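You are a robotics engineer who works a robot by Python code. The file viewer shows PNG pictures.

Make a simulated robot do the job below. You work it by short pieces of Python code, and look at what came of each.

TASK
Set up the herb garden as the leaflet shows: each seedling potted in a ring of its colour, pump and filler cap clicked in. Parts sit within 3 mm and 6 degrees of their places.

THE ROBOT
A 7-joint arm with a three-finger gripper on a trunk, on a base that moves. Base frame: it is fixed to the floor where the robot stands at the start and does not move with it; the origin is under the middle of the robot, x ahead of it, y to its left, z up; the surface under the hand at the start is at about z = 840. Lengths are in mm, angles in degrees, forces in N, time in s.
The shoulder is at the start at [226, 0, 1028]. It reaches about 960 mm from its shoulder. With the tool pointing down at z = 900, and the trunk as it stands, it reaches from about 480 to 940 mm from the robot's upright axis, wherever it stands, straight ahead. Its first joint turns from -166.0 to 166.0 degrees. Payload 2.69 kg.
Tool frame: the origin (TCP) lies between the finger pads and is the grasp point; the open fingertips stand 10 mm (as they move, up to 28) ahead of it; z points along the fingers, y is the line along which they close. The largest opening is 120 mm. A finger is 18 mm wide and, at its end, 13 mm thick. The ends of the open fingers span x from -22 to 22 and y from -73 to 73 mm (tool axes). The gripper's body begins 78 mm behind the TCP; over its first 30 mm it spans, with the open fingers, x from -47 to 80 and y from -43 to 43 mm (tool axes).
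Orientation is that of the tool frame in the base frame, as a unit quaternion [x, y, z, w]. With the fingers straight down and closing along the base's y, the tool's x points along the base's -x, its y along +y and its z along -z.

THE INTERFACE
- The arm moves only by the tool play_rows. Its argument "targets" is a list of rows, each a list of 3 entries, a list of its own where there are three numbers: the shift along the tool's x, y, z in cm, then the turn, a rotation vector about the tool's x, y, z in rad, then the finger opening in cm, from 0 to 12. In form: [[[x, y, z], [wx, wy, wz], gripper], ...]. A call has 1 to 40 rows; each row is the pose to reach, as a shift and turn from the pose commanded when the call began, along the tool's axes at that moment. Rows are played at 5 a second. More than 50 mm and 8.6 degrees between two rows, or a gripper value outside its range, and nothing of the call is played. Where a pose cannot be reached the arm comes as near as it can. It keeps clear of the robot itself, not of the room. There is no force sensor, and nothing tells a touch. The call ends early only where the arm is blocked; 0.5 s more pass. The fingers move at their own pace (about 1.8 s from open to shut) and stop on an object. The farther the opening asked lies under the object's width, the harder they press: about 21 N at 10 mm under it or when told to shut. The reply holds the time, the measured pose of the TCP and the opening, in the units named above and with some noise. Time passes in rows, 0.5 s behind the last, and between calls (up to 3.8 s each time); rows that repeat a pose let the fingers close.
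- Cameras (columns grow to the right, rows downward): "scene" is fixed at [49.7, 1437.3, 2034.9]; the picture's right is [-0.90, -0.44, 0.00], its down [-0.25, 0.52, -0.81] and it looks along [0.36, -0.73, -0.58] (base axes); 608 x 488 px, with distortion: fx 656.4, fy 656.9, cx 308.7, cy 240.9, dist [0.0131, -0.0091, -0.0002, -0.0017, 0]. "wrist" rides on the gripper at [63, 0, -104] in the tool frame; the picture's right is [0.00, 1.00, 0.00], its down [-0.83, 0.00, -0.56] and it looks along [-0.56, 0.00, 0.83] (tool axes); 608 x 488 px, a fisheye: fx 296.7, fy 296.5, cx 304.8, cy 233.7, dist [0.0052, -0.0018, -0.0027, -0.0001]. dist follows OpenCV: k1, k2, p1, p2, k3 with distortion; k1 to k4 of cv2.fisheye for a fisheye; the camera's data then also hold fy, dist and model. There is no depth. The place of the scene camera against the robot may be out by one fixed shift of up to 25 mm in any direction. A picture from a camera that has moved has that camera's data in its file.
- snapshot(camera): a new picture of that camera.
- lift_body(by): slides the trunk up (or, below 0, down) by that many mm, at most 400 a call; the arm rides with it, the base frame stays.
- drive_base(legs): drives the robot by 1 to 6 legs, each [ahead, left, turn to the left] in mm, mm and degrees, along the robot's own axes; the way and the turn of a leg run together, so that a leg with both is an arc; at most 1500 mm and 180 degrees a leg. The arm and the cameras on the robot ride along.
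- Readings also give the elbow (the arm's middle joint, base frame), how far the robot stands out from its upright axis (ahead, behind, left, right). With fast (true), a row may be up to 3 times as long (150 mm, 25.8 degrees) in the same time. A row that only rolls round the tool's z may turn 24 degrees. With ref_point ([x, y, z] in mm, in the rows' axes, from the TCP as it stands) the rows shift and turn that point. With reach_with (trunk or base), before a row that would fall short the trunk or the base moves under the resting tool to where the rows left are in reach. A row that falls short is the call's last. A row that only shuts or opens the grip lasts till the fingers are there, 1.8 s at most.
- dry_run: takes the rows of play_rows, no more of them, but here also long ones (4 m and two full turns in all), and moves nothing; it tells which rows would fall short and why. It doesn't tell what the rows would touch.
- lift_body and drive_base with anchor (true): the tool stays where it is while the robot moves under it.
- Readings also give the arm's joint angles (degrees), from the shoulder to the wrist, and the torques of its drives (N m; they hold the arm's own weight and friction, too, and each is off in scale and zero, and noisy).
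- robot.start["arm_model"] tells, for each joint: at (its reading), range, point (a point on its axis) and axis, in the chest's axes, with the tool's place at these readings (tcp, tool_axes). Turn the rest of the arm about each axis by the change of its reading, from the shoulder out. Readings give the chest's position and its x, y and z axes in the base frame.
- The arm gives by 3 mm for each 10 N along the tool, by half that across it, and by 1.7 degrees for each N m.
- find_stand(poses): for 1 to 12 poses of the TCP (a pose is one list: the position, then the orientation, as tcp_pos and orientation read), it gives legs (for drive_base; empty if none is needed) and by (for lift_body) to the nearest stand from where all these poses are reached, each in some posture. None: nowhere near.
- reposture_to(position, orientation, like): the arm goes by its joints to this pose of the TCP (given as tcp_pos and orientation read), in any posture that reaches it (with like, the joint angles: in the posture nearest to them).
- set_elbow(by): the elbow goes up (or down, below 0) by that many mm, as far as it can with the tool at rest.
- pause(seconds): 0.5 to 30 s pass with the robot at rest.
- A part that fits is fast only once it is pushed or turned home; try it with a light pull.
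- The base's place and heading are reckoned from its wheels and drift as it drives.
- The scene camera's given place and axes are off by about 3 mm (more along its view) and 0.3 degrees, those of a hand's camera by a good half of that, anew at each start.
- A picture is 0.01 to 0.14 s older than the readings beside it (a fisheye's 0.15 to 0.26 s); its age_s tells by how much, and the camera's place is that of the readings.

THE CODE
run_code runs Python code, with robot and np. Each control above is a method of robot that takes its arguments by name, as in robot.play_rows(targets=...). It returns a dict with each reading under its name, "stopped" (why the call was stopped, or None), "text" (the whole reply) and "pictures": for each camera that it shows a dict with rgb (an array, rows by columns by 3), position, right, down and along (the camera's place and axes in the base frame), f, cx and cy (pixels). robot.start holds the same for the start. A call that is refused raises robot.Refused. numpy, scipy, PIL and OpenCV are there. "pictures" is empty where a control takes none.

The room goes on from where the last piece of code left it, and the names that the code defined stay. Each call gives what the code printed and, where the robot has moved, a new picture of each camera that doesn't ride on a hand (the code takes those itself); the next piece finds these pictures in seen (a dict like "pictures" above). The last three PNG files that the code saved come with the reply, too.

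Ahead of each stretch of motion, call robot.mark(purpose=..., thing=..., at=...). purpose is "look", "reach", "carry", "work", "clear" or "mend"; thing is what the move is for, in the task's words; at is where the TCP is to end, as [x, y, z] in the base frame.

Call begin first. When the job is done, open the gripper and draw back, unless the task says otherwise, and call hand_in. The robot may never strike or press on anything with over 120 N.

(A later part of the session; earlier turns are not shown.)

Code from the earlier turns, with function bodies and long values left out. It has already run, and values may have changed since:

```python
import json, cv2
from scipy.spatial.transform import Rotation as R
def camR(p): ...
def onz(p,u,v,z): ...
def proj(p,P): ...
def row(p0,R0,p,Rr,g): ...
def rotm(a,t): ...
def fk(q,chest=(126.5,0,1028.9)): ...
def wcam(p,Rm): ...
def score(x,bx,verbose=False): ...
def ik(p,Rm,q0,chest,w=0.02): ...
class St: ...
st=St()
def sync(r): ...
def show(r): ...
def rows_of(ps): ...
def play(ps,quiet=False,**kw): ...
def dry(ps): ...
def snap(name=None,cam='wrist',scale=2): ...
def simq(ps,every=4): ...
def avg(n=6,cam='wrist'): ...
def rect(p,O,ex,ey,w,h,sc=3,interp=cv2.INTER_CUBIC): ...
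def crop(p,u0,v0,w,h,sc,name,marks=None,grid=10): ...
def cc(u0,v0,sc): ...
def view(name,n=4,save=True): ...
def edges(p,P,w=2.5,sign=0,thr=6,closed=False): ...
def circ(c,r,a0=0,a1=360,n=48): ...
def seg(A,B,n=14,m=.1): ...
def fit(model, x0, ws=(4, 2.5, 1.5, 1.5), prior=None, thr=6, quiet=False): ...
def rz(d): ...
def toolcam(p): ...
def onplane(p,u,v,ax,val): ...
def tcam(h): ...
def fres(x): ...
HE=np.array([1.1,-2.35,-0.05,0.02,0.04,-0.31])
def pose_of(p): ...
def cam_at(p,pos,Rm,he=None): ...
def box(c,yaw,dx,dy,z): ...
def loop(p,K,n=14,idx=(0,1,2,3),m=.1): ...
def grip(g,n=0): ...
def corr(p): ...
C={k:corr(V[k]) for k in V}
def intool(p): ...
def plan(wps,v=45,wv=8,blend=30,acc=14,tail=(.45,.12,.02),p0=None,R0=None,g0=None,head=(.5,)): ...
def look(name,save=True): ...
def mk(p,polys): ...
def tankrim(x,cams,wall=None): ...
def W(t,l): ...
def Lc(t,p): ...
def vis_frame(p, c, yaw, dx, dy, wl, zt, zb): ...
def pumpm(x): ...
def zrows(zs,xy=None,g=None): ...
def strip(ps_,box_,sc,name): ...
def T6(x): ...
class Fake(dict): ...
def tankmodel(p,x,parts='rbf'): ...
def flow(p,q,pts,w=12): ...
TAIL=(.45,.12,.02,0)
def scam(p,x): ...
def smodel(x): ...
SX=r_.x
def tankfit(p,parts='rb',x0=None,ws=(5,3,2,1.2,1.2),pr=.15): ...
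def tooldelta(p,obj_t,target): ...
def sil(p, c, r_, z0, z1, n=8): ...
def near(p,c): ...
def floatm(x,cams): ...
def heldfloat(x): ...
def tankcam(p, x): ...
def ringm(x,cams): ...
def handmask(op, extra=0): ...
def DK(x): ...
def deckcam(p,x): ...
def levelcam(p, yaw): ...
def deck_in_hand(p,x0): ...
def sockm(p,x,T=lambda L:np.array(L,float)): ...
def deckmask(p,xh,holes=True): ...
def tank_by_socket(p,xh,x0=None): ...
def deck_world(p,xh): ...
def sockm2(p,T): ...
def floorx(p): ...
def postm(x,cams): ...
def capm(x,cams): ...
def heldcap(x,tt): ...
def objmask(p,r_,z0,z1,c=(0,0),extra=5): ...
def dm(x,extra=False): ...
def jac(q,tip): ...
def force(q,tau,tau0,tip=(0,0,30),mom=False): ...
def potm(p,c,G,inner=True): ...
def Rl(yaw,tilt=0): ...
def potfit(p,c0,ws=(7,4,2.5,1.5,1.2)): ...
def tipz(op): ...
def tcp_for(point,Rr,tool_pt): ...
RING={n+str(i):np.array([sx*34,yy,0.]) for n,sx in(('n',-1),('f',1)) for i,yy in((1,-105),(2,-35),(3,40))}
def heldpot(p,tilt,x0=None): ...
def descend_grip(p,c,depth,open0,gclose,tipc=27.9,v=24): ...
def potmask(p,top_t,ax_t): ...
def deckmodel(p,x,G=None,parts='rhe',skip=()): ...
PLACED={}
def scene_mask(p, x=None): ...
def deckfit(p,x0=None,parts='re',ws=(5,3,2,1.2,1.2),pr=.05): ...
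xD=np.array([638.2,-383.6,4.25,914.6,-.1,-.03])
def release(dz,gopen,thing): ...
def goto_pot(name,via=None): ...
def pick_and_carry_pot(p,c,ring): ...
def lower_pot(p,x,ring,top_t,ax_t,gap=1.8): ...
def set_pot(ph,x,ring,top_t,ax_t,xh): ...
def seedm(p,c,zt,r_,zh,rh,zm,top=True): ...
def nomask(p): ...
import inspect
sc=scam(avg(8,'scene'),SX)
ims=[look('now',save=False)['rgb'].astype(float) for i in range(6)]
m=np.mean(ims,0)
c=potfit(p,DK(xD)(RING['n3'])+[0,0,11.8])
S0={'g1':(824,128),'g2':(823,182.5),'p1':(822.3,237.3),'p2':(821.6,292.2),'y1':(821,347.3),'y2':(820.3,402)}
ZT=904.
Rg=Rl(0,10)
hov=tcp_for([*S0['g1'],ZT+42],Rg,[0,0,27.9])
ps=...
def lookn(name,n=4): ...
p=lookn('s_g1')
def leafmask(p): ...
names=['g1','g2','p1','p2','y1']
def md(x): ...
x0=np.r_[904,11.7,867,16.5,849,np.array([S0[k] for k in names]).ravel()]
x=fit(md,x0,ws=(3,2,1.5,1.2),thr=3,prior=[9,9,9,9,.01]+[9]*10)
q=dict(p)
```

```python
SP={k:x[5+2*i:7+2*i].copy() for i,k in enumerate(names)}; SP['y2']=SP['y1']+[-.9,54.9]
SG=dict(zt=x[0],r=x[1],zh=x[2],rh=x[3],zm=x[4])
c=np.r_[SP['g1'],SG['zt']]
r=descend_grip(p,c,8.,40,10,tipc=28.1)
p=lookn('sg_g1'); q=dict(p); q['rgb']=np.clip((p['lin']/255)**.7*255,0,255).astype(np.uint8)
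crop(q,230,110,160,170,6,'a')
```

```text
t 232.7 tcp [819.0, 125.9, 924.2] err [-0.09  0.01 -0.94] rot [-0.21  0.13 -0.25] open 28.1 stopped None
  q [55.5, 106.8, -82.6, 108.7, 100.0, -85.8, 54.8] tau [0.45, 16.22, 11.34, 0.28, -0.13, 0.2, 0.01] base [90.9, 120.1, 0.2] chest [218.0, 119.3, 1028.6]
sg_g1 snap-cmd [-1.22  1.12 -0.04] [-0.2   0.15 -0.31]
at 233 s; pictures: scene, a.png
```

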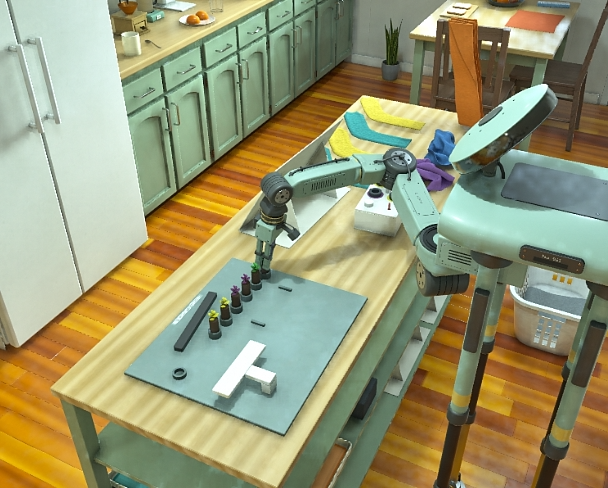

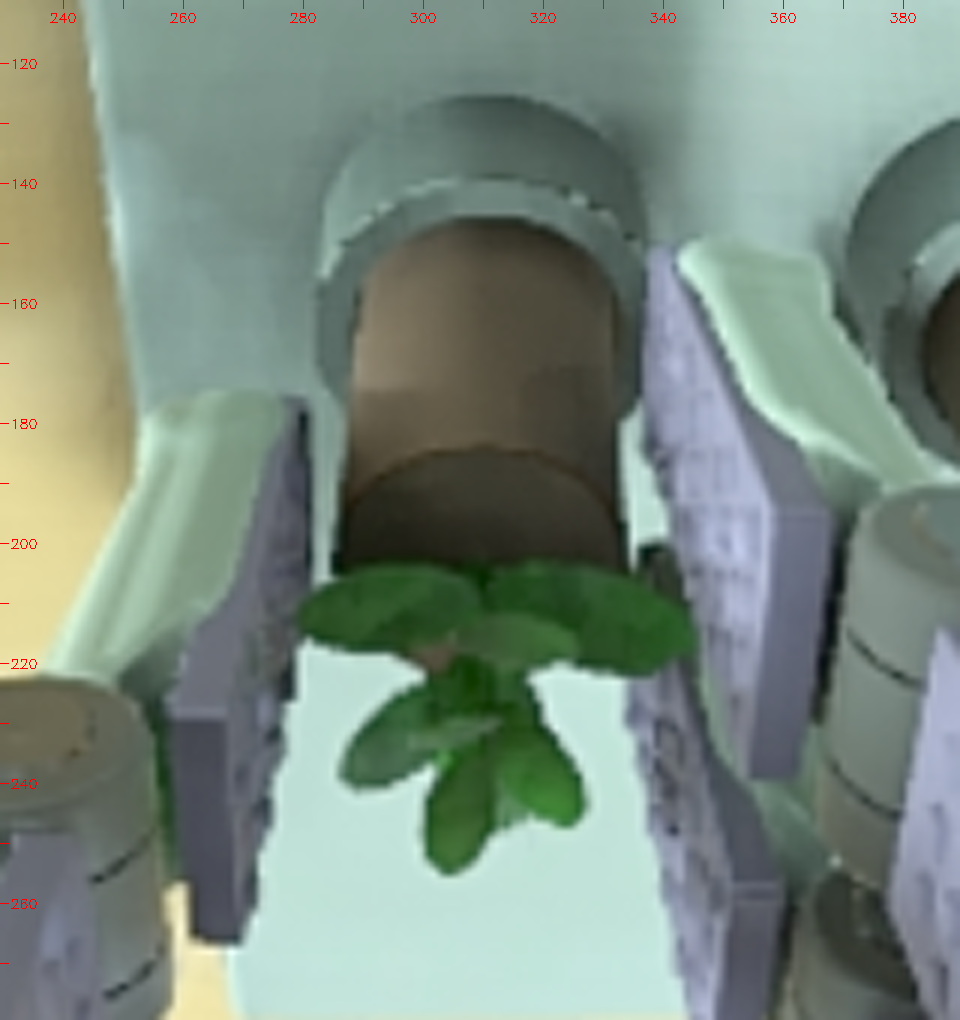

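```python
print(p['open'],[view('x',save=False)['open'] for i in range(3)])
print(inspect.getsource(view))
p['mask']=handmask(p['open'],-4)|leafmask(p)
def md1(x):
    c=x[:2]; a0=near(p,c)
    return sil(p,c,SG['r'],x[2]-30,x[2]-2,12)+[(p,circ(x[:3],SG['r'],a0-70,a0+70,12))]
def md2(x):
    c=x[:2]; a0=near(p,c)
    return [(p,circ([*c,x[2]+19],17,a0-110,a0+110,22)),(p,circ([*c,x[2]],17,a0-70,a0+70,14))]
a=fit(md1,c,thr=2,prior=[9,9,1]); b=fit(md2,[*c[:2],849],thr=2,prior=[9,9,1]); print(a,b, p['tR'].T@(a-p['tp']))
crop(q,230,110,160,170,6,'a',marks=[m[1] for m in md1(a)+md2(b)])
sc=scam(avg(8,'scene'),SX); crop(sc,235,225,60,60,14,'b')
```

```text
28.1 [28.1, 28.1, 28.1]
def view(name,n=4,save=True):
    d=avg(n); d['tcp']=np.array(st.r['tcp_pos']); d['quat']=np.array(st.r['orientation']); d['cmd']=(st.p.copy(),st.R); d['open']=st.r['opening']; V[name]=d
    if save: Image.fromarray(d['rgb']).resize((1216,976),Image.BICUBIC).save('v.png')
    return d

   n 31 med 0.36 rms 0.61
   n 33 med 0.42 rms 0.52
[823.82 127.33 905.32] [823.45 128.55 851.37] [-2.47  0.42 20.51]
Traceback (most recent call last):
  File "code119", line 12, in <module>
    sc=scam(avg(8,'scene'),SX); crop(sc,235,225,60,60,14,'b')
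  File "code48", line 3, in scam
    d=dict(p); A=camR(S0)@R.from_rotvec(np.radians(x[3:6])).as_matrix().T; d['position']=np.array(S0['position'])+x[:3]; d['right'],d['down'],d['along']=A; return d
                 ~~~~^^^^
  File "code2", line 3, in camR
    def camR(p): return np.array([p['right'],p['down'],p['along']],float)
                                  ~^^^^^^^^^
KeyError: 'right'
at 233 s; pictures: a.png
```

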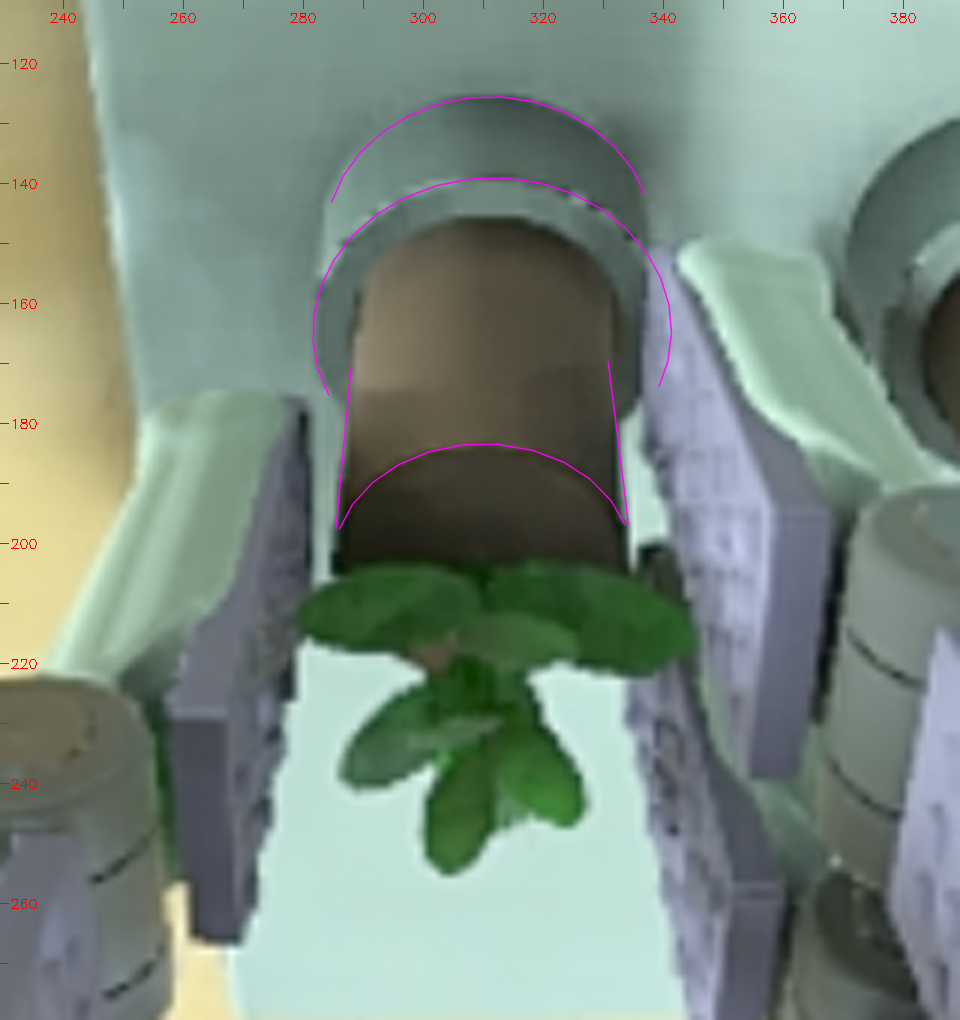

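```python
SEED0=S0; S0=avg(1,'scene')
print(st.r['text'])
pa=dict(C['p_A'])
hsv=cv2.cvtColor(cv2.resize(pa['rgb'],None,fx=4,fy=4,interpolation=cv2.INTER_CUBIC),cv2.COLOR_RGB2HSV).astype(int)
m=((hsv[...,0]>40)&(hsv[...,0]<72)&(hsv[...,1]>110)).astype(np.uint8); m[:,:260*4]=0; m[:,340*4:]=0; m[90*4:]=0
cn=max(cv2.findContours(m,cv2.RETR_EXTERNAL,cv2.CHAIN_APPROX_NONE)[0],key=len)[:,0]/4.-.375
pa['mask']=leafmask(pa)
def md3(x):
    c=x[:2]; return [(pa,circ([*c,868],17,0,350,36))]
cA=fit(md3,[824,127.5],thr=2); print(cA)
top=onz(pa,295,50.5,933); print('bud',top)
P=np.array([onz(pa,u,v,918) for u,v in cn]); az=np.degrees(np.arctan2(P[:,1]-cA[1],P[:,0]-cA[0]))%360
laz=(90+137.5*np.arange(8))%360; lz=914+2.6*np.arange(8)
zi=np.array([lz[:6][np.argmin(np.abs((a_-laz[:6]+180)%360-180))] for a_ in az])
LP=np.array([onz(pa,u,v,z_) for (u,v),z_ in zip(cn,zi)]); ctr=(cA+top[:2])/2; LP[:,:2]-=ctr; LP[:,2]-=904.3
for a_ in range(0,360,15):
    d=np.array([np.cos(np.radians(a_)),np.sin(np.radians(a_))]); print(a_,(LP[:,:2]@d).max().round(1),end=' | ')
print()
def clash(yaw,tilt,depth=8):
    Lq=(LP+[0,0,depth])@Rl(yaw,tilt).as_matrix()
    s=Lq[np.abs(Lq[:,0])<9]; pr=Lq[np.abs(Lq[:,0])>4.4]
    return (-s[:,1]).max()-11.85, pr[:,1].max()-11.0
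for yaw in list(range(-125,-55,5))+list(range(55,115,5)): print(yaw,np.round(clash(yaw,0),1),np.round(clash(yaw,10),1),np.round(clash(yaw,-10),1))
```

```text
time: 232.7
tcp_pos: [819.0, 125.9, 924.2]
orientation: [0.002, 0.996, -0.002, 0.086]
opening: 28.1
joint angles: [55.5, 106.8, -82.6, 108.7, 100.0, -85.8, 54.8]
joint torques: [0.45, 16.22, 11.34, 0.28, -0.13, 0.2, 0.01]
elbow: [542.4, -147.0, 1137.2]
joints allow a turn about the tool's z of: [120.0, -220.0]
trunk travel left (down, up): [-606.0, 8.0]
robot x, y, heading: [90.9, 120.1, 0.2]
stands out: [757.0, 306.0, 306.0, 335.0]
chest position: [218.0, 119.3, 1028.6]
chest axes: [[1.0, -0.0009, 0.0], [0.0009, 1.0, 0.0], [0.0, 0.0, 1.0]]
   n 19 med 0.17 rms 0.25
[823.92 128.11]
bud [824.06 128.11 933.  ]
0 13.2 | 15 13.2 | 30 12.5 | 45 11.7 | 60 13.8 | 75 15.3 | 90 16.1 | 105 16.1 | 120 15.1 | 135 13.6 | 150 11.5 | 165 11.3 | 180 10.8 | 195 11.4 | 210 13.1 | 225 14.3 | 240 14.8 | 255 14.4 | 270 13.2 | 285 11.5 | 300 10.1 | 315 10.0 | 330 11.6 | 345 12.5 | 
-125 [0.2 0.1] [ 0.3 -1. ] [-0.5  0.1]
-120 [-0.4  0.6] [-0.4 -1. ] [-0.4  0.6]
-115 [-0.4  0.9] [-0.4 -2. ] [-0.4  0.9]
-110 [-0.4  1.1] [-0.4 -1.2] [-0.4  1.2]
-105 [-0.5  1.4] [-0.5 -0.1] [-0.5  1.5]
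-100 [-0.6  1.3] [-0.6  0.7] [-0.6  1.8]
-95 [-0.8  1.2] [-0.8  1.5] [-0.8  2. ]
-90 [-1.1 -0. ] [-1.1  1.8] [-1.1  2.2]
-85 [-1.4 -1. ] [-1.4  2. ] [-1.4  2.3]
-80 [-1.3  0.2] [-1.7  2.3] [-1.2  2. ]
-75 [-0.5  0.7] [-1.1  2.2] [-0.5  1.6]
-70 [0.2 1.1] [-0.4  2. ] [0.2 0.8]
-65 [0.8 1.4] [0.5 1.7] [0.8 0.1]
-60 [1.3 1.3] [1.3 1.5] [ 1.3 -0.7]
55 [-0.7  1.1] [-0.8  1.1] [-0.7  1.1]
60 [-0.3  0.3] [-0.3  0.3] [-0.3  0.5]
65 [ 0.1 -0.6] [0.1 0.5] [0.1 0.5]
70 [ 0.4 -1.3] [0.4 0.4] [0.4 0.4]
75 [ 0.7 -1.5] [0.7 0.3] [0.7 0.1]
80 [ 0.9 -0.8] [0.9 0.2] [ 0.9 -0.6]
85 [ 1.2 -0.5] [1.2 0. ] [ 1.2 -1.2]
90 [ 1.3 -0.6] [ 1.3 -0.2] [ 1.3 -1.4]
95 [ 1.4 -0.6] [ 1.4 -0.6] [ 1.4 -1.2]
100 [ 1.4 -0.4] [ 1.4 -0.4] [ 1.4 -0.4]
105 [1.3 0.4] [1.3 0.4] [1.3 0.4]
110 [1.1 1. ] [1.1 0.8] [1.1 1. ]
at 233 s; pictures: none, as the robot has not moved
```

```python
p=C['sg_g1']
tip=st.p+st.R.apply([0,0,28.1]); d=np.r_[[823.6,128.2]-(p['tp']+p['tR']@[0,0,28.1])[:2],0]; print(tip,d)
tip=tip+d+[0,0,-.5]
robot.mark(purpose='mend',thing='green seedling',at=[float(a) for a in tcp_for(tip,Rl(60,10),[0,0,28.1])])
ps=[(st.p.copy(),st.R,39)]
for yw in [3,9,17,25,33,41,49,55,59,60,60,60]:
    ps.append((tcp_for(tip,Rl(yw,10),[0,0,28.1]),Rl(yw,10),39))
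print(dry(ps)); play(ps)
p=look('s_g1b')
p['mask']=handmask(p['open'],-4)|leafmask(p)
def seedfit(p,c,quiet=False):
    p['mask']=handmask(p['open'],-4)|leafmask(p)
    def md(x):
        c=x[:2]; a0=near(p,c); z=x[2]
        return sil(p,c,SG['r'],z-24,z-2,10)+[(p,circ(x[:3],SG['r'],a0-70,a0+70,14)),(p,circ([*c,z-36.4],17,a0-110,a0+110,22)),(p,circ([*c,z-55.3],17,a0-70,a0+70,14))]
    x=fit(md,c,ws=(4,2.5,1.5,1.2),thr=2.5,prior=[9,9,2]); return x,[m[1] for m in md(x)]
c,mk=seedfit(p,[823.6,128,904.3]); print(c,tooldelta(p,[0,0,28.1],c-[0,0,8]))
def bright(p,g=.7): q=dict(p); q['rgb']=np.clip((p['rgb']/255)**g*255,0,255).astype(np.uint8); return q
crop(bright(p),230,110,160,170,6,'a',marks=mk)
```

```text
[823.97 125.89 897.47] [0.93 1.31 0.  ]
every row is in reach
t 235.9 tcp [820.8, 123.5, 923.6] err [-1.66  0.52 -1.04] rot [-0.07 -0.25  0.11] open 38.4 stopped None
  q [56.2, 98.4, -77.6, 103.8, 102.9, -89.9, -10.5] tau [0.42, 17.58, 11.4, 1.45, 0.1, 0.33, 0.06] base [90.9, 120.1, 0.2] chest [218.3, 117.9, 1028.8]
s_g1b snap-cmd [-0.59 -1.78 -0.44] [-0.15 -0.25  0.17]
   n 69 med 0.31 rms 0.51
[824.66 125.75 904.48] [ 0.25  0.39 -0.06]
at 236 s; pictures: scene, v.png, a.png
```

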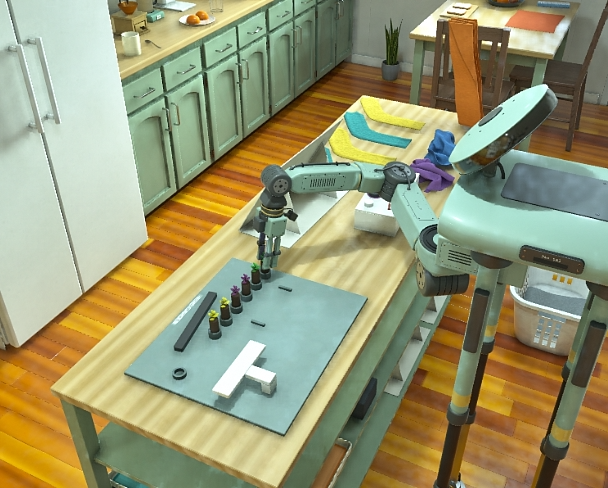

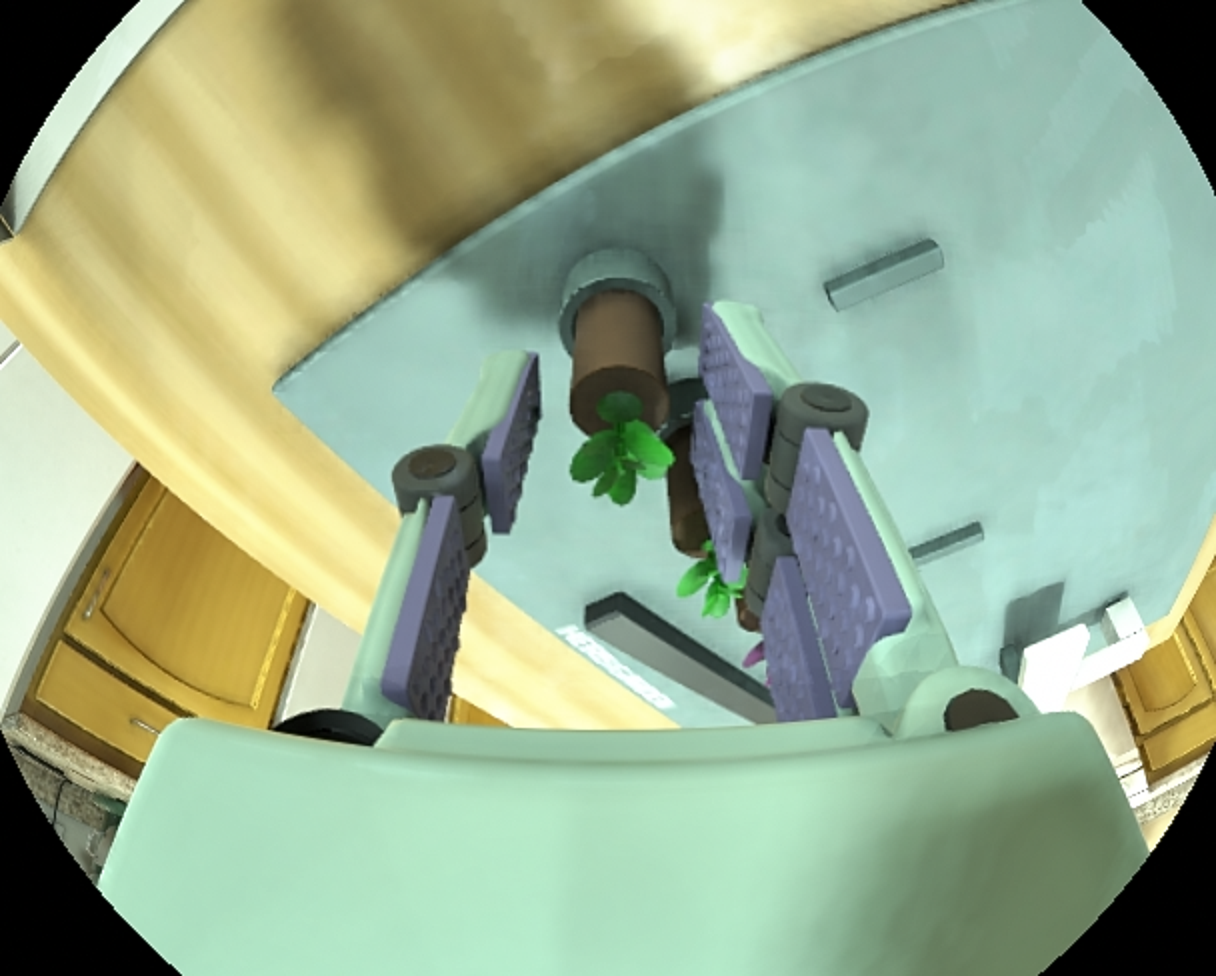

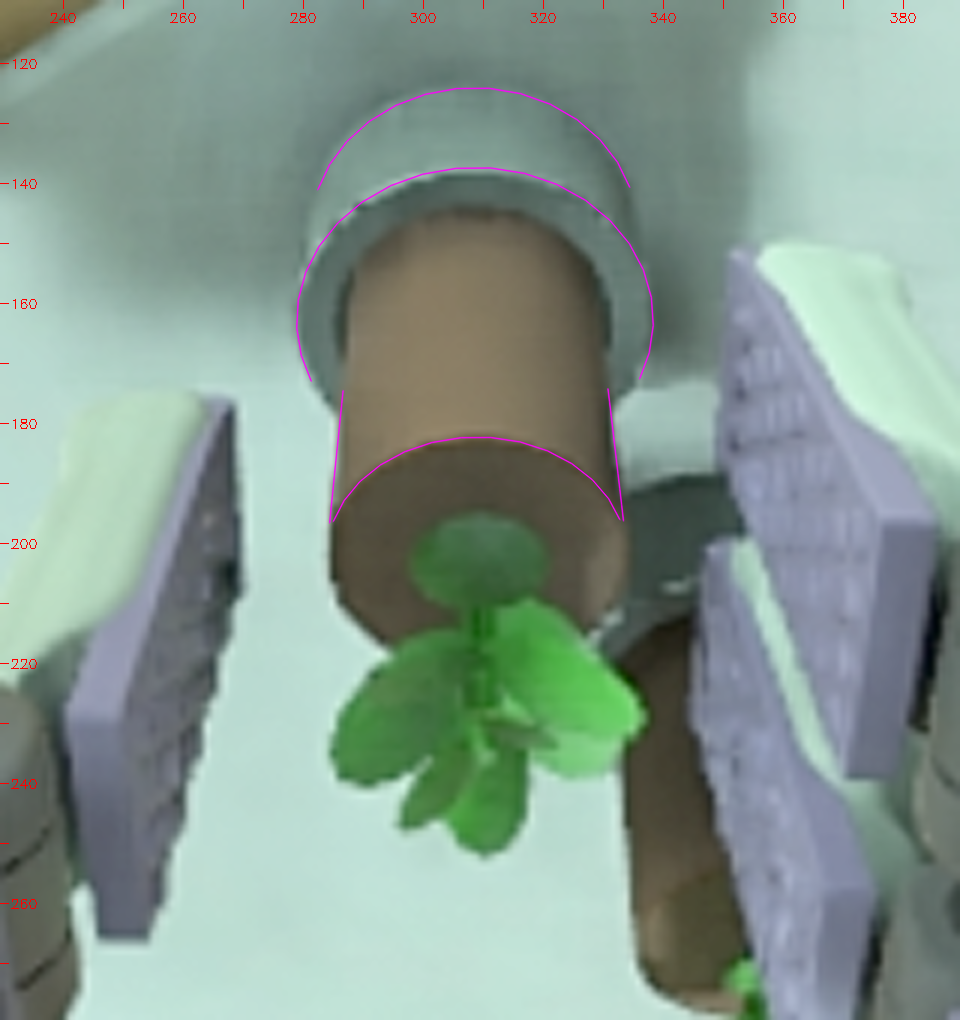

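```python
r=grip(10,2)
p=look('sg_g1b',save=False)
crop(bright(p),230,110,160,170,6,'a')
```

```text
t 237.1 tcp [820.8, 123.5, 923.6] err [-1.66  0.52 -1.04] rot [-0.07 -0.25  0.11] open 27.3 stopped None
  q [56.2, 98.4, -77.6, 103.8, 102.9, -89.9, -10.5] tau [0.46, 17.29, 11.63, 1.45, 0.11, 0.28, 0.0] base [90.9, 120.1, 0.2] chest [218.3, 117.9, 1028.8]
sg_g1b snap-cmd [-0.58 -1.8  -0.44] [-0.15 -0.26  0.15]
at 237 s; pictures: scene, a.png
```

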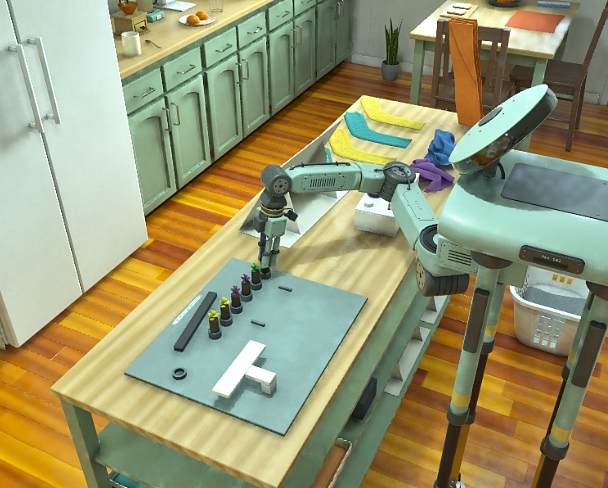

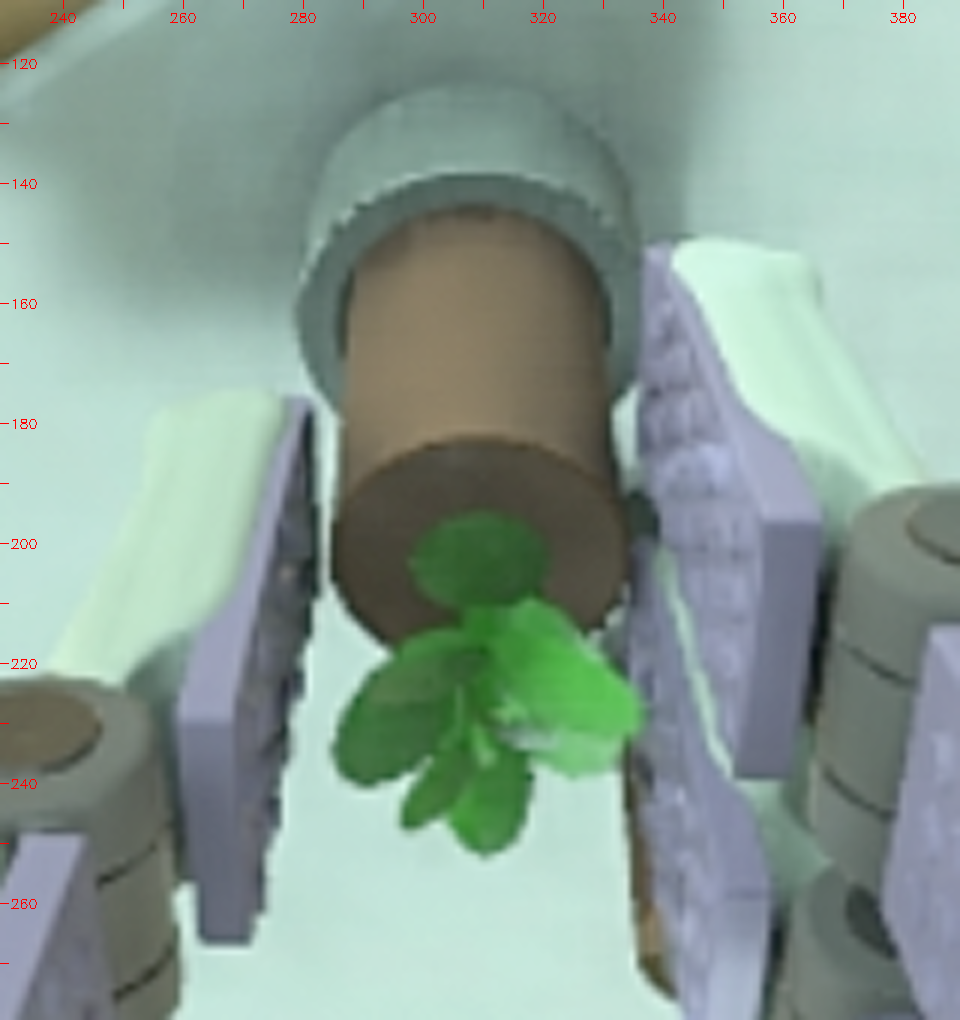

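```python
robot.mark(purpose='carry',thing='green seedling',at=[677,-482,957])
ps=plan([((st.p[0],st.p[1],st.p[2]+28),None,None),((st.p[0]-22,st.p[1]-22,st.p[2]+75),Rl(52,10),None)],v=30,acc=10,blend=10,tail=TAIL)
play(ps)
p=look('sh_g1')
crop(bright(p),250,110,120,150,7,'a')
```

```text
t 239.2 tcp [801.5, 102.4, 999.5] err [ 1.04  1.42 -0.14] rot [-0.25  0.17  0.15] open 27.3 stopped None
  q [59.7, 104.1, -70.8, 103.2, 109.3, -95.1, -3.8] tau [0.38, 16.54, 10.84, 0.74, 0.05, 0.34, 0.02] base [90.9, 120.1, 0.2] chest [218.7, 118.4, 1030.2]
sh_g1 snap-cmd [-0.04  0.8   0.19] [-0.45  0.22  0.14]
at 239 s; pictures: scene, v.png, a.png
```

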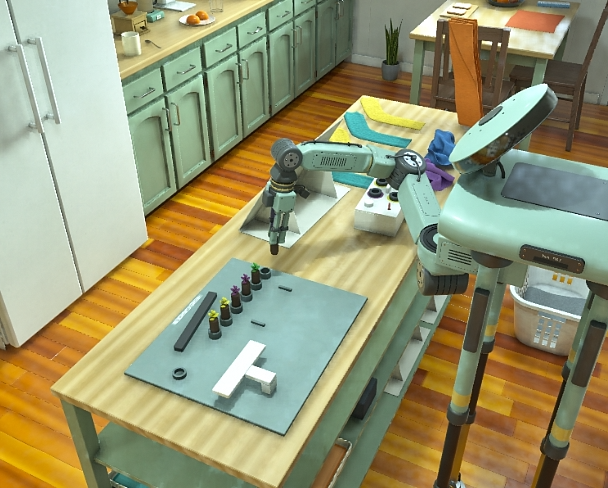

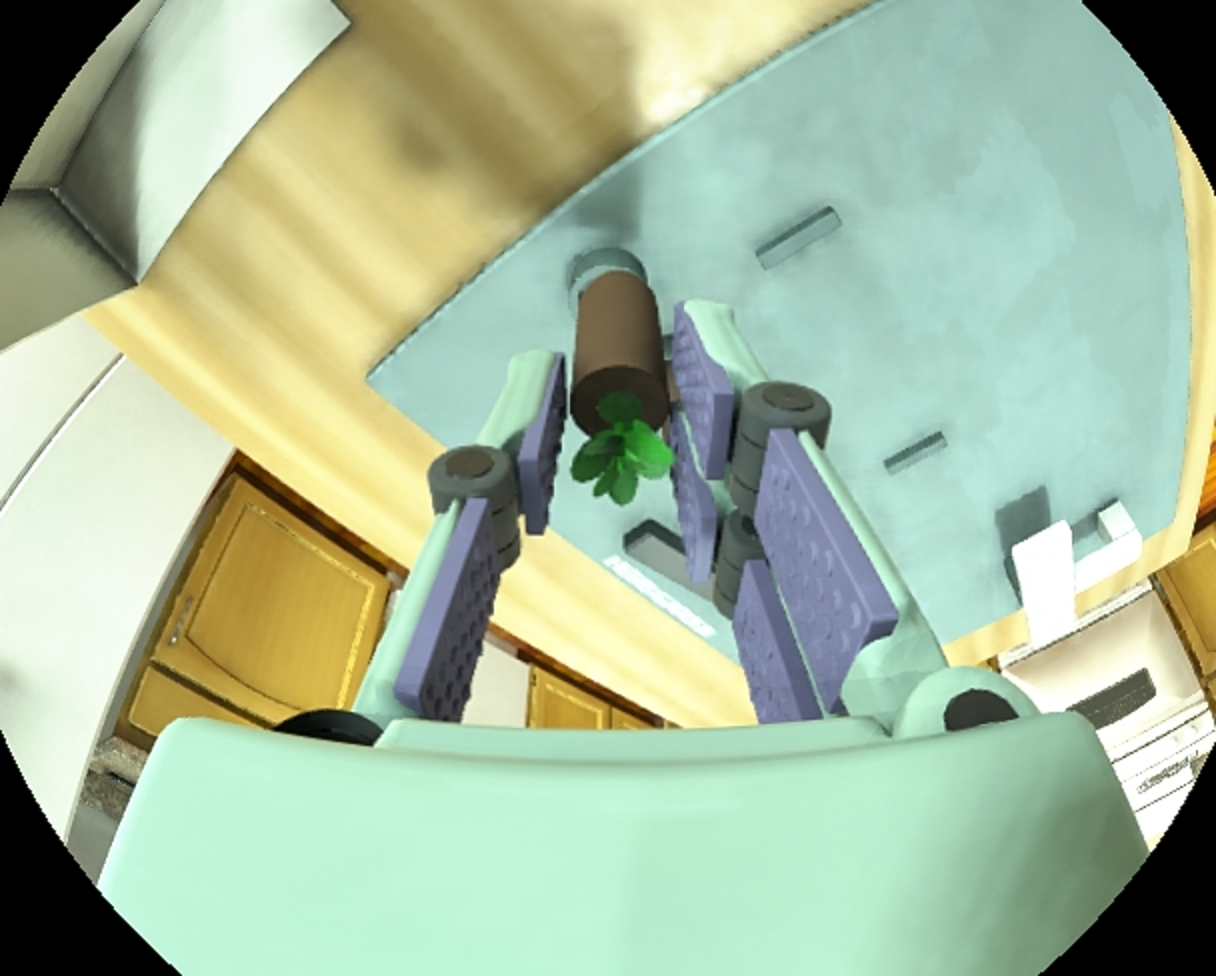

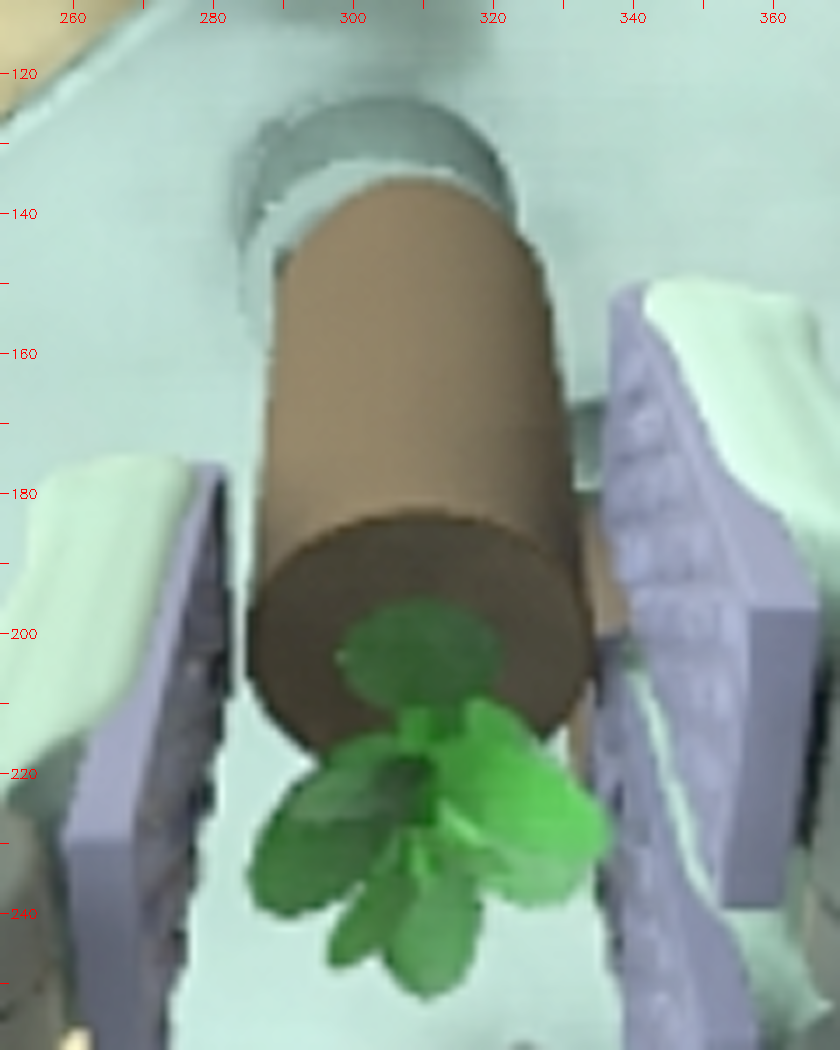

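```python
def heldseed(p,tilt,Lp=52.,pL=9,pt=1.,x0=None,r_=11.85):
    q=cam_at(p,np.zeros(3),Rl(0,tilt).as_matrix()); q['mask']=handmask(p['open'],-4)|leafmask(p)
    def md(x):
        T=lambda L:np.array(L,float)@R.from_rotvec(np.radians([x[3],x[4],0])).as_matrix().T+x[:3]
        loc={'position':q['position']-x[:3]}
        return [(q,T(circ([0,0,0],r_,60,300,30))),(q,T(circ([0,0,-x[5]],r_,112,248,22)))]+[(q,T(s[1])) for s in sil(loc,[0,0],r_,-x[5]+3,-2,18)]
    if x0 is None: x0=np.r_[Rl(0,tilt).apply([0,0,28.1])+[0,0,8],0,0,Lp]
    x=fit(md,x0,ws=(4,2.5,1.5,1.2),thr=2.5,prior=[99,99,99,2,pt,pL])
    M=Rl(0,tilt).inv(); ax=R.from_rotvec(np.radians([x[3],x[4],0])).apply([0,0,1])
    return x,M.apply(x[:3]-ax*x[5]),M.apply(ax),q,[m[1] for m in md(x)]
for pt in (.05,5):
    x,bt,ax,q,mk=heldseed(p,10,pt=pt); print(x,bt,ax)
crop(bright(q),250,110,120,150,7,'a',marks=mk)
```

```text
n 82 med 0.19 rms 0.37
[  4.72   0.19 -18.94  -0.15   0.    49.9 ] [ 7.31  0.07 68.61] [-0.17  0.   -0.98]
   n 82 med 0.21 rms 0.39
[  4.8    0.19 -19.12  -0.14   0.56  49.21] [ 7.61  0.07 68.04] [-0.18  0.   -0.98]
at 239 s; pictures: a.png
```

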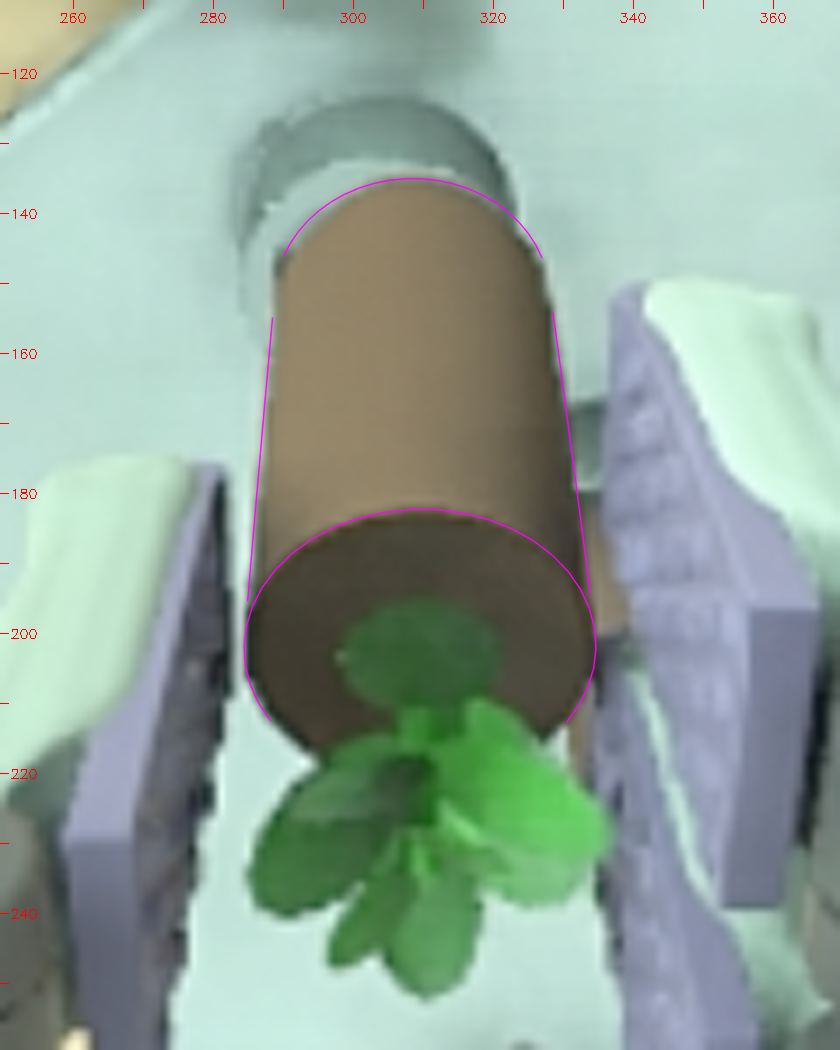

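```python
x,bt,ax,q,mk=heldseed(p,10,pt=.3); print(x,bt)
sc=scam(avg(24,'scene'),SX)
B=p['tp']+p['tR']@bt; print(B); uv=proj(sc,B)[0]
crop(bright(sc),int(uv[0])-20,int(uv[1])-30,40,45,20,'a',marks=[circ(B,11.85),circ(B+[0,0,50],11.85)])
crop(bright(sc),int(uv[0])-20,int(uv[1])-30,40,45,20,'b')
```

```text
n 82 med 0.19 rms 0.37
[  4.75   0.19 -19.    -0.15   0.14  49.67] [ 7.36  0.07 68.43]
[802.95 104.93 931.13]
at 239 s; pictures: a.png, b.png
```

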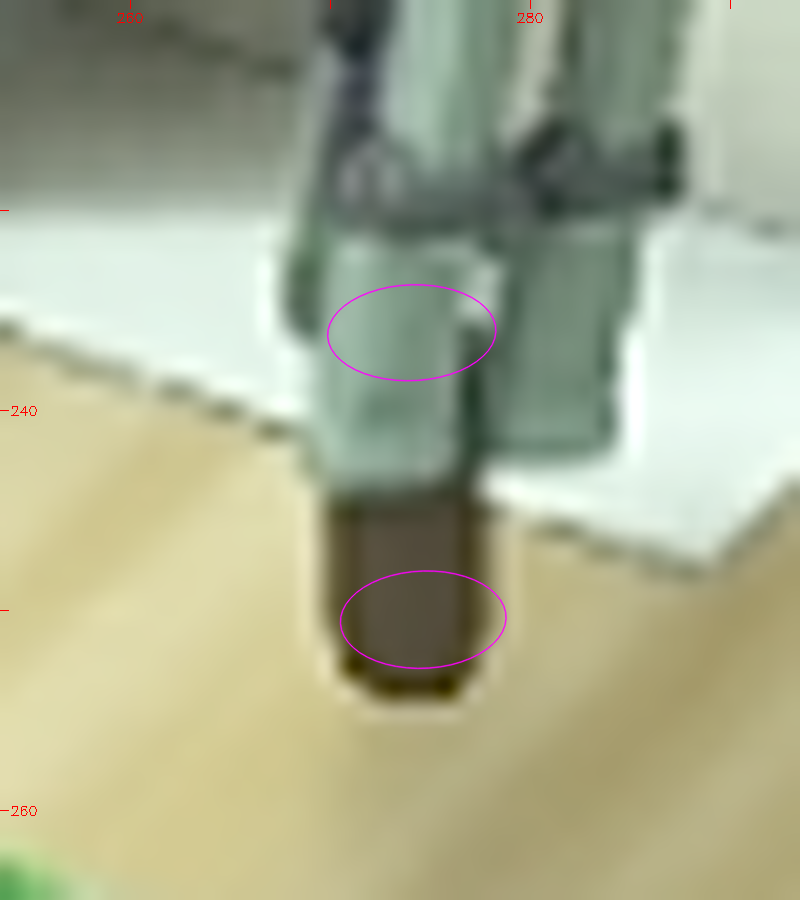

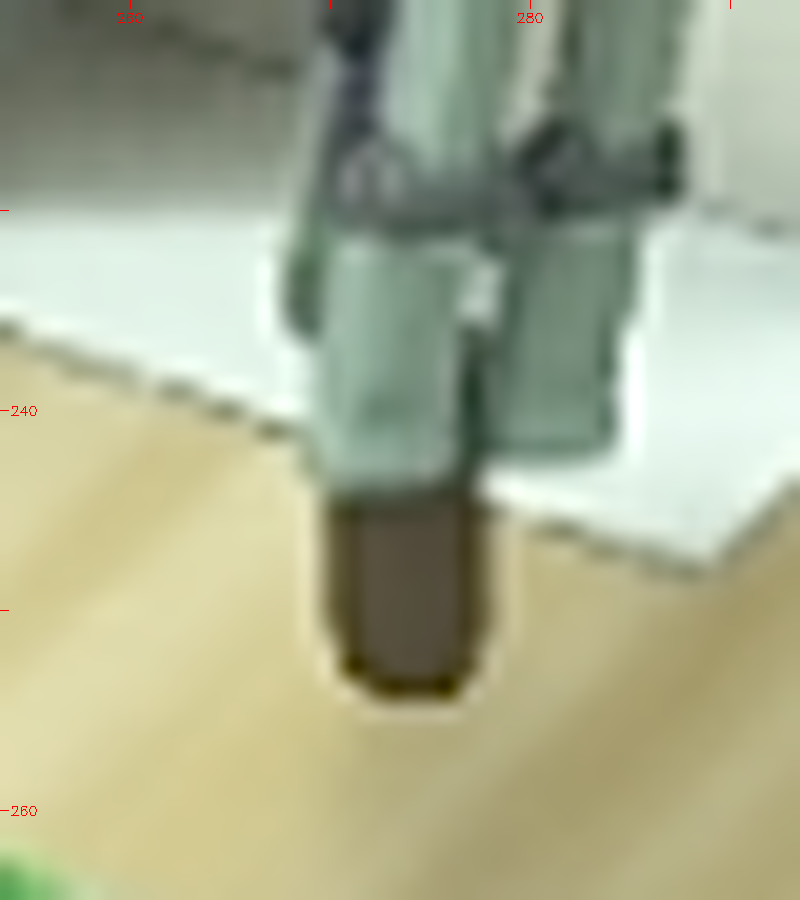

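```python
xD2=np.array(xD); xD2[:2]=[637.6,-383.6]
def ptop(k): return DK(xD2)(RING[k])+[0,0,11.8]
Rp=Rl(-57,10); hov=tcp_for(ptop('f1')+[0,0,14],Rp,bt); print(hov)
ps=plan([((705,-50,1022),Rl(22,10),None),((hov[0]+3,hov[1]+45,1022),Rl(-52,10),None),(hov,Rp,None)],tail=TAIL,blend=26)
simq(ps); print(dry(ps))
play(ps)
p=look('sl_f1')
```

```text
[ 676.71 -481.94 1009.27]
0 [ 796.94   95.41 1000.47] [ 61.22 103.92 -70.35 104.08 109.43 -94.97  -3.01] 0.0
4 [ 732.07   -7.18 1015.66] [ 79.85 103.81 -65.11 112.24 111.63 -96.83   8.08] 0.0
8 [ 697.73 -161.2  1022.  ] [ 94.42 103.64 -66.28 105.34 107.56 -98.72  15.72] 0.0
12 [ 687.36 -319.85 1022.  ] [ 95.75 105.3  -72.92  84.76 100.44 -98.61  22.29] 0.0
16 [ 678.06 -461.68 1014.97] [ 85.82 106.21 -80.59  52.41  93.49 -97.95  22.94] 0.0
20 [ 676.71 -481.94 1009.27] [ 83.07 105.88 -81.85  45.58  92.32 -97.46  20.76] 0.0
21 [ 676.71 -481.94 1009.27] [ 83.07 105.88 -81.85  45.58  92.32 -97.46  20.76] 0.0
every row is in reach
t 243.7 tcp [676.3, -480.4, 1009.0] err [-0.41  1.54 -0.27] rot [-0.01  0.09  0.06] open 27.3 stopped None
  q [83.4, 106.0, -81.5, 46.3, 92.3, -97.7, 21.2] tau [0.54, 24.33, 8.55, 2.44, 0.04, 0.32, 0.01] base [90.9, 120.1, 0.2] chest [218.7, 118.4, 1029.7]
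sl_f1 snap-cmd [-2.34  2.51 -0.48] [0.07 0.04 0.02]
at 244 s; pictures: scene, v.png
```

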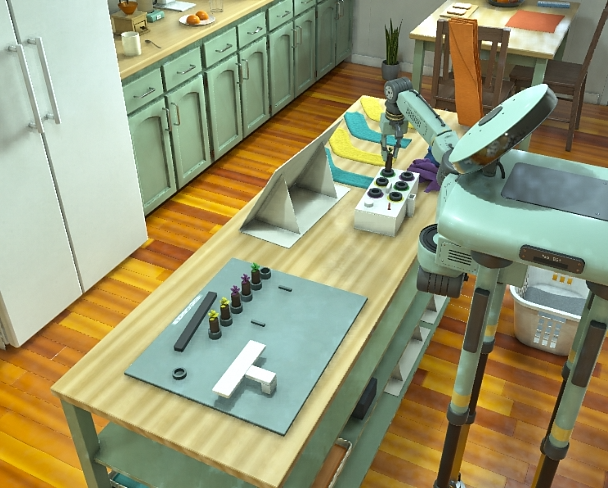

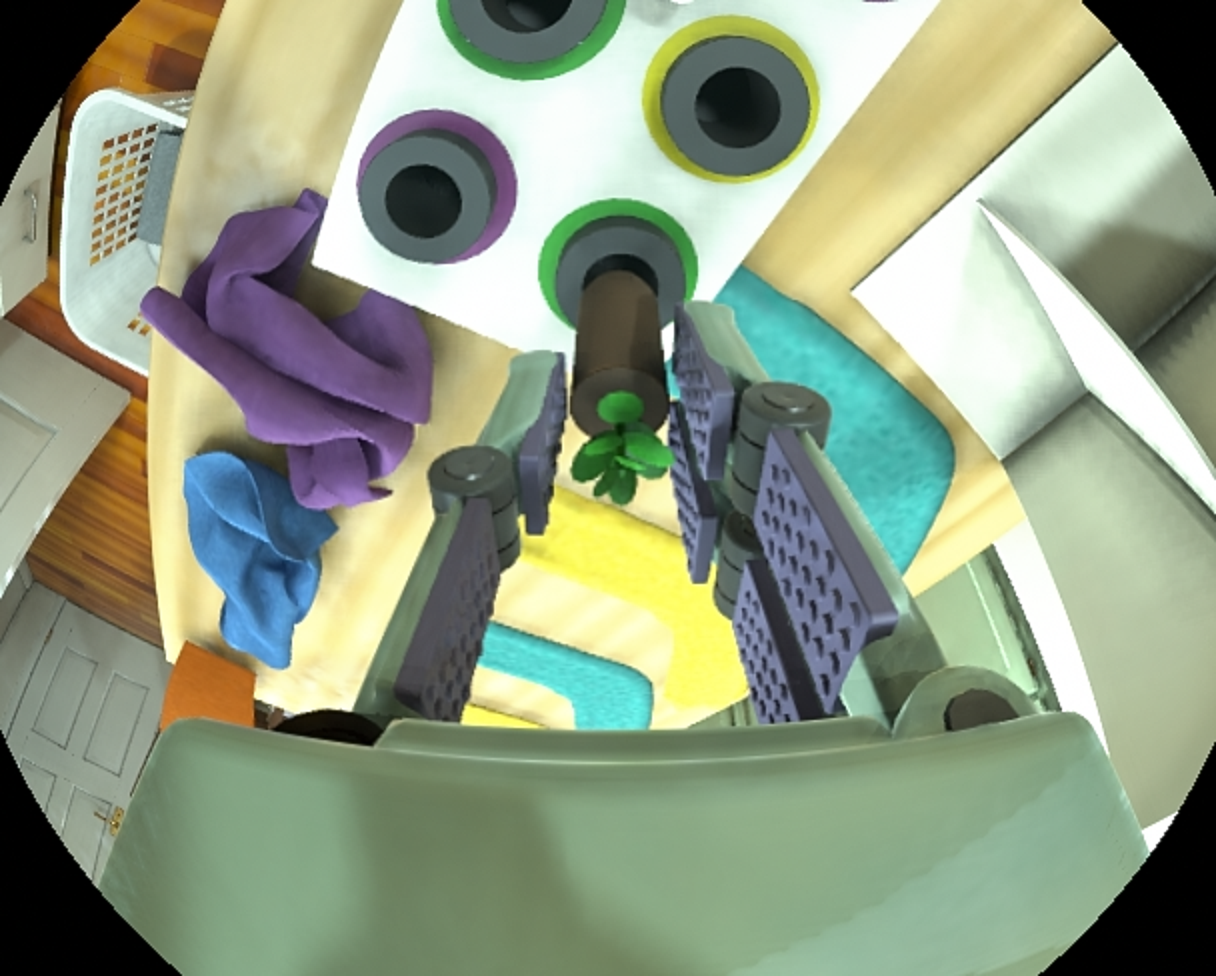

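```python
def seedmask(p,bt,ax,extra=5):
    m=np.zeros((488,608),np.uint8); u=np.cross(ax,[0,1,0]); u/=np.linalg.norm(u); w=np.cross(ax,u); t=np.linspace(0,6.28,30)[:,None]
    P=np.concatenate([bt+ax*h+r_*(np.cos(t)*u+np.sin(t)*w) for h,r_ in ((0,12),(50,12),(65,16),(82,12))])
    cv2.fillConvexPoly(m,cv2.convexHull(np.round(proj(tcam(HE),P)).astype(np.int32)),1); return cv2.dilate(m,np.ones((extra,extra),np.uint8))>0
def potsfit(p,k,bt,ax,others):
    p['mask']=handmask(p['open'],-3)|seedmask(p,bt,ax)|leafmask2(p)
    ks=[k]+list(others)
    def md(x):
        o=[]
        for i,kk in enumerate(ks):
            c=np.r_[x[1+2*i:3+2*i],x[0]]; a0=near(p,c)
            o+=[(p,circ(c,12.32,0,354,60)),(p,circ(c,21.3,a0+85,a0+275,30)),(p,circ(c-[0,0,11.7],21.3,a0-65,a0+65,22))]
        return o
    x0=np.r_[926.4,np.array([ptop(kk)[:2] for kk in ks]).ravel()]
    x=fit(md,x0,ws=(4,2.5,1.5,1.2),thr=3,prior=[2]+[9]*(2*len(ks)))
    print('   z',x[0].round(2),{kk:(x[1+2*i:3+2*i]-ptop(kk)[:2]).round(2).tolist() for i,kk in enumerate(ks)})
    return np.r_[x[1:3],x[0]],[m[1] for m in md(x)]
def leafmask2(p):
    m=np.zeros((488,608),np.uint8)
    for k,v in PLACED.items():
        if v=='seed':
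            c=ptop(k); P=np.r_[circ(c,12.5),circ(c+[0,0,25],17),circ(c+[0,0,45],13)]
            if (((P-np.array(p['position']))@camR(p).T)[:,2]>-20).all(): cv2.fillConvexPoly(m,cv2.convexHull(np.round(proj(p,P)).astype(np.int32)),1)
    return cv2.dilate(m,np.ones((5,5),np.uint8))>0
x,bt2,ax2,q,mk=heldseed(p,10,Lp=49.7,pL=.1,pt=3); print(x,bt2,bt)
c,mk2=potsfit(p,'f1',bt,ax,['n1','f2'])
d=tooldelta(p,bt,c); print(c,d,tooldelta(p,bt2,c))
crop(bright(p,.6),250,85,120,130,8,'a',marks=mk2+[circ(p['tp']+p['tR']@bt,11.85,near(p,c)-70,near(p,c)+70)])
```

```text
n 83 med 0.19 rms 0.41
[  5.78   0.18 -19.71   0.06   1.02  49.7 ] [ 7.22  0.23 69.2 ] [ 7.36  0.07 68.43]
   n 284 med 0.11 rms 0.2
   z 926.45 {'f1': [-1.19, 2.67], 'n1': [-1.72, 1.51], 'f2': [-1.75, 1.12]}
[ 678.1  -483.12  926.45] [  1.2    0.07 -13.66] [  0.92   0.21 -12.92]
at 244 s; pictures: a.png
```

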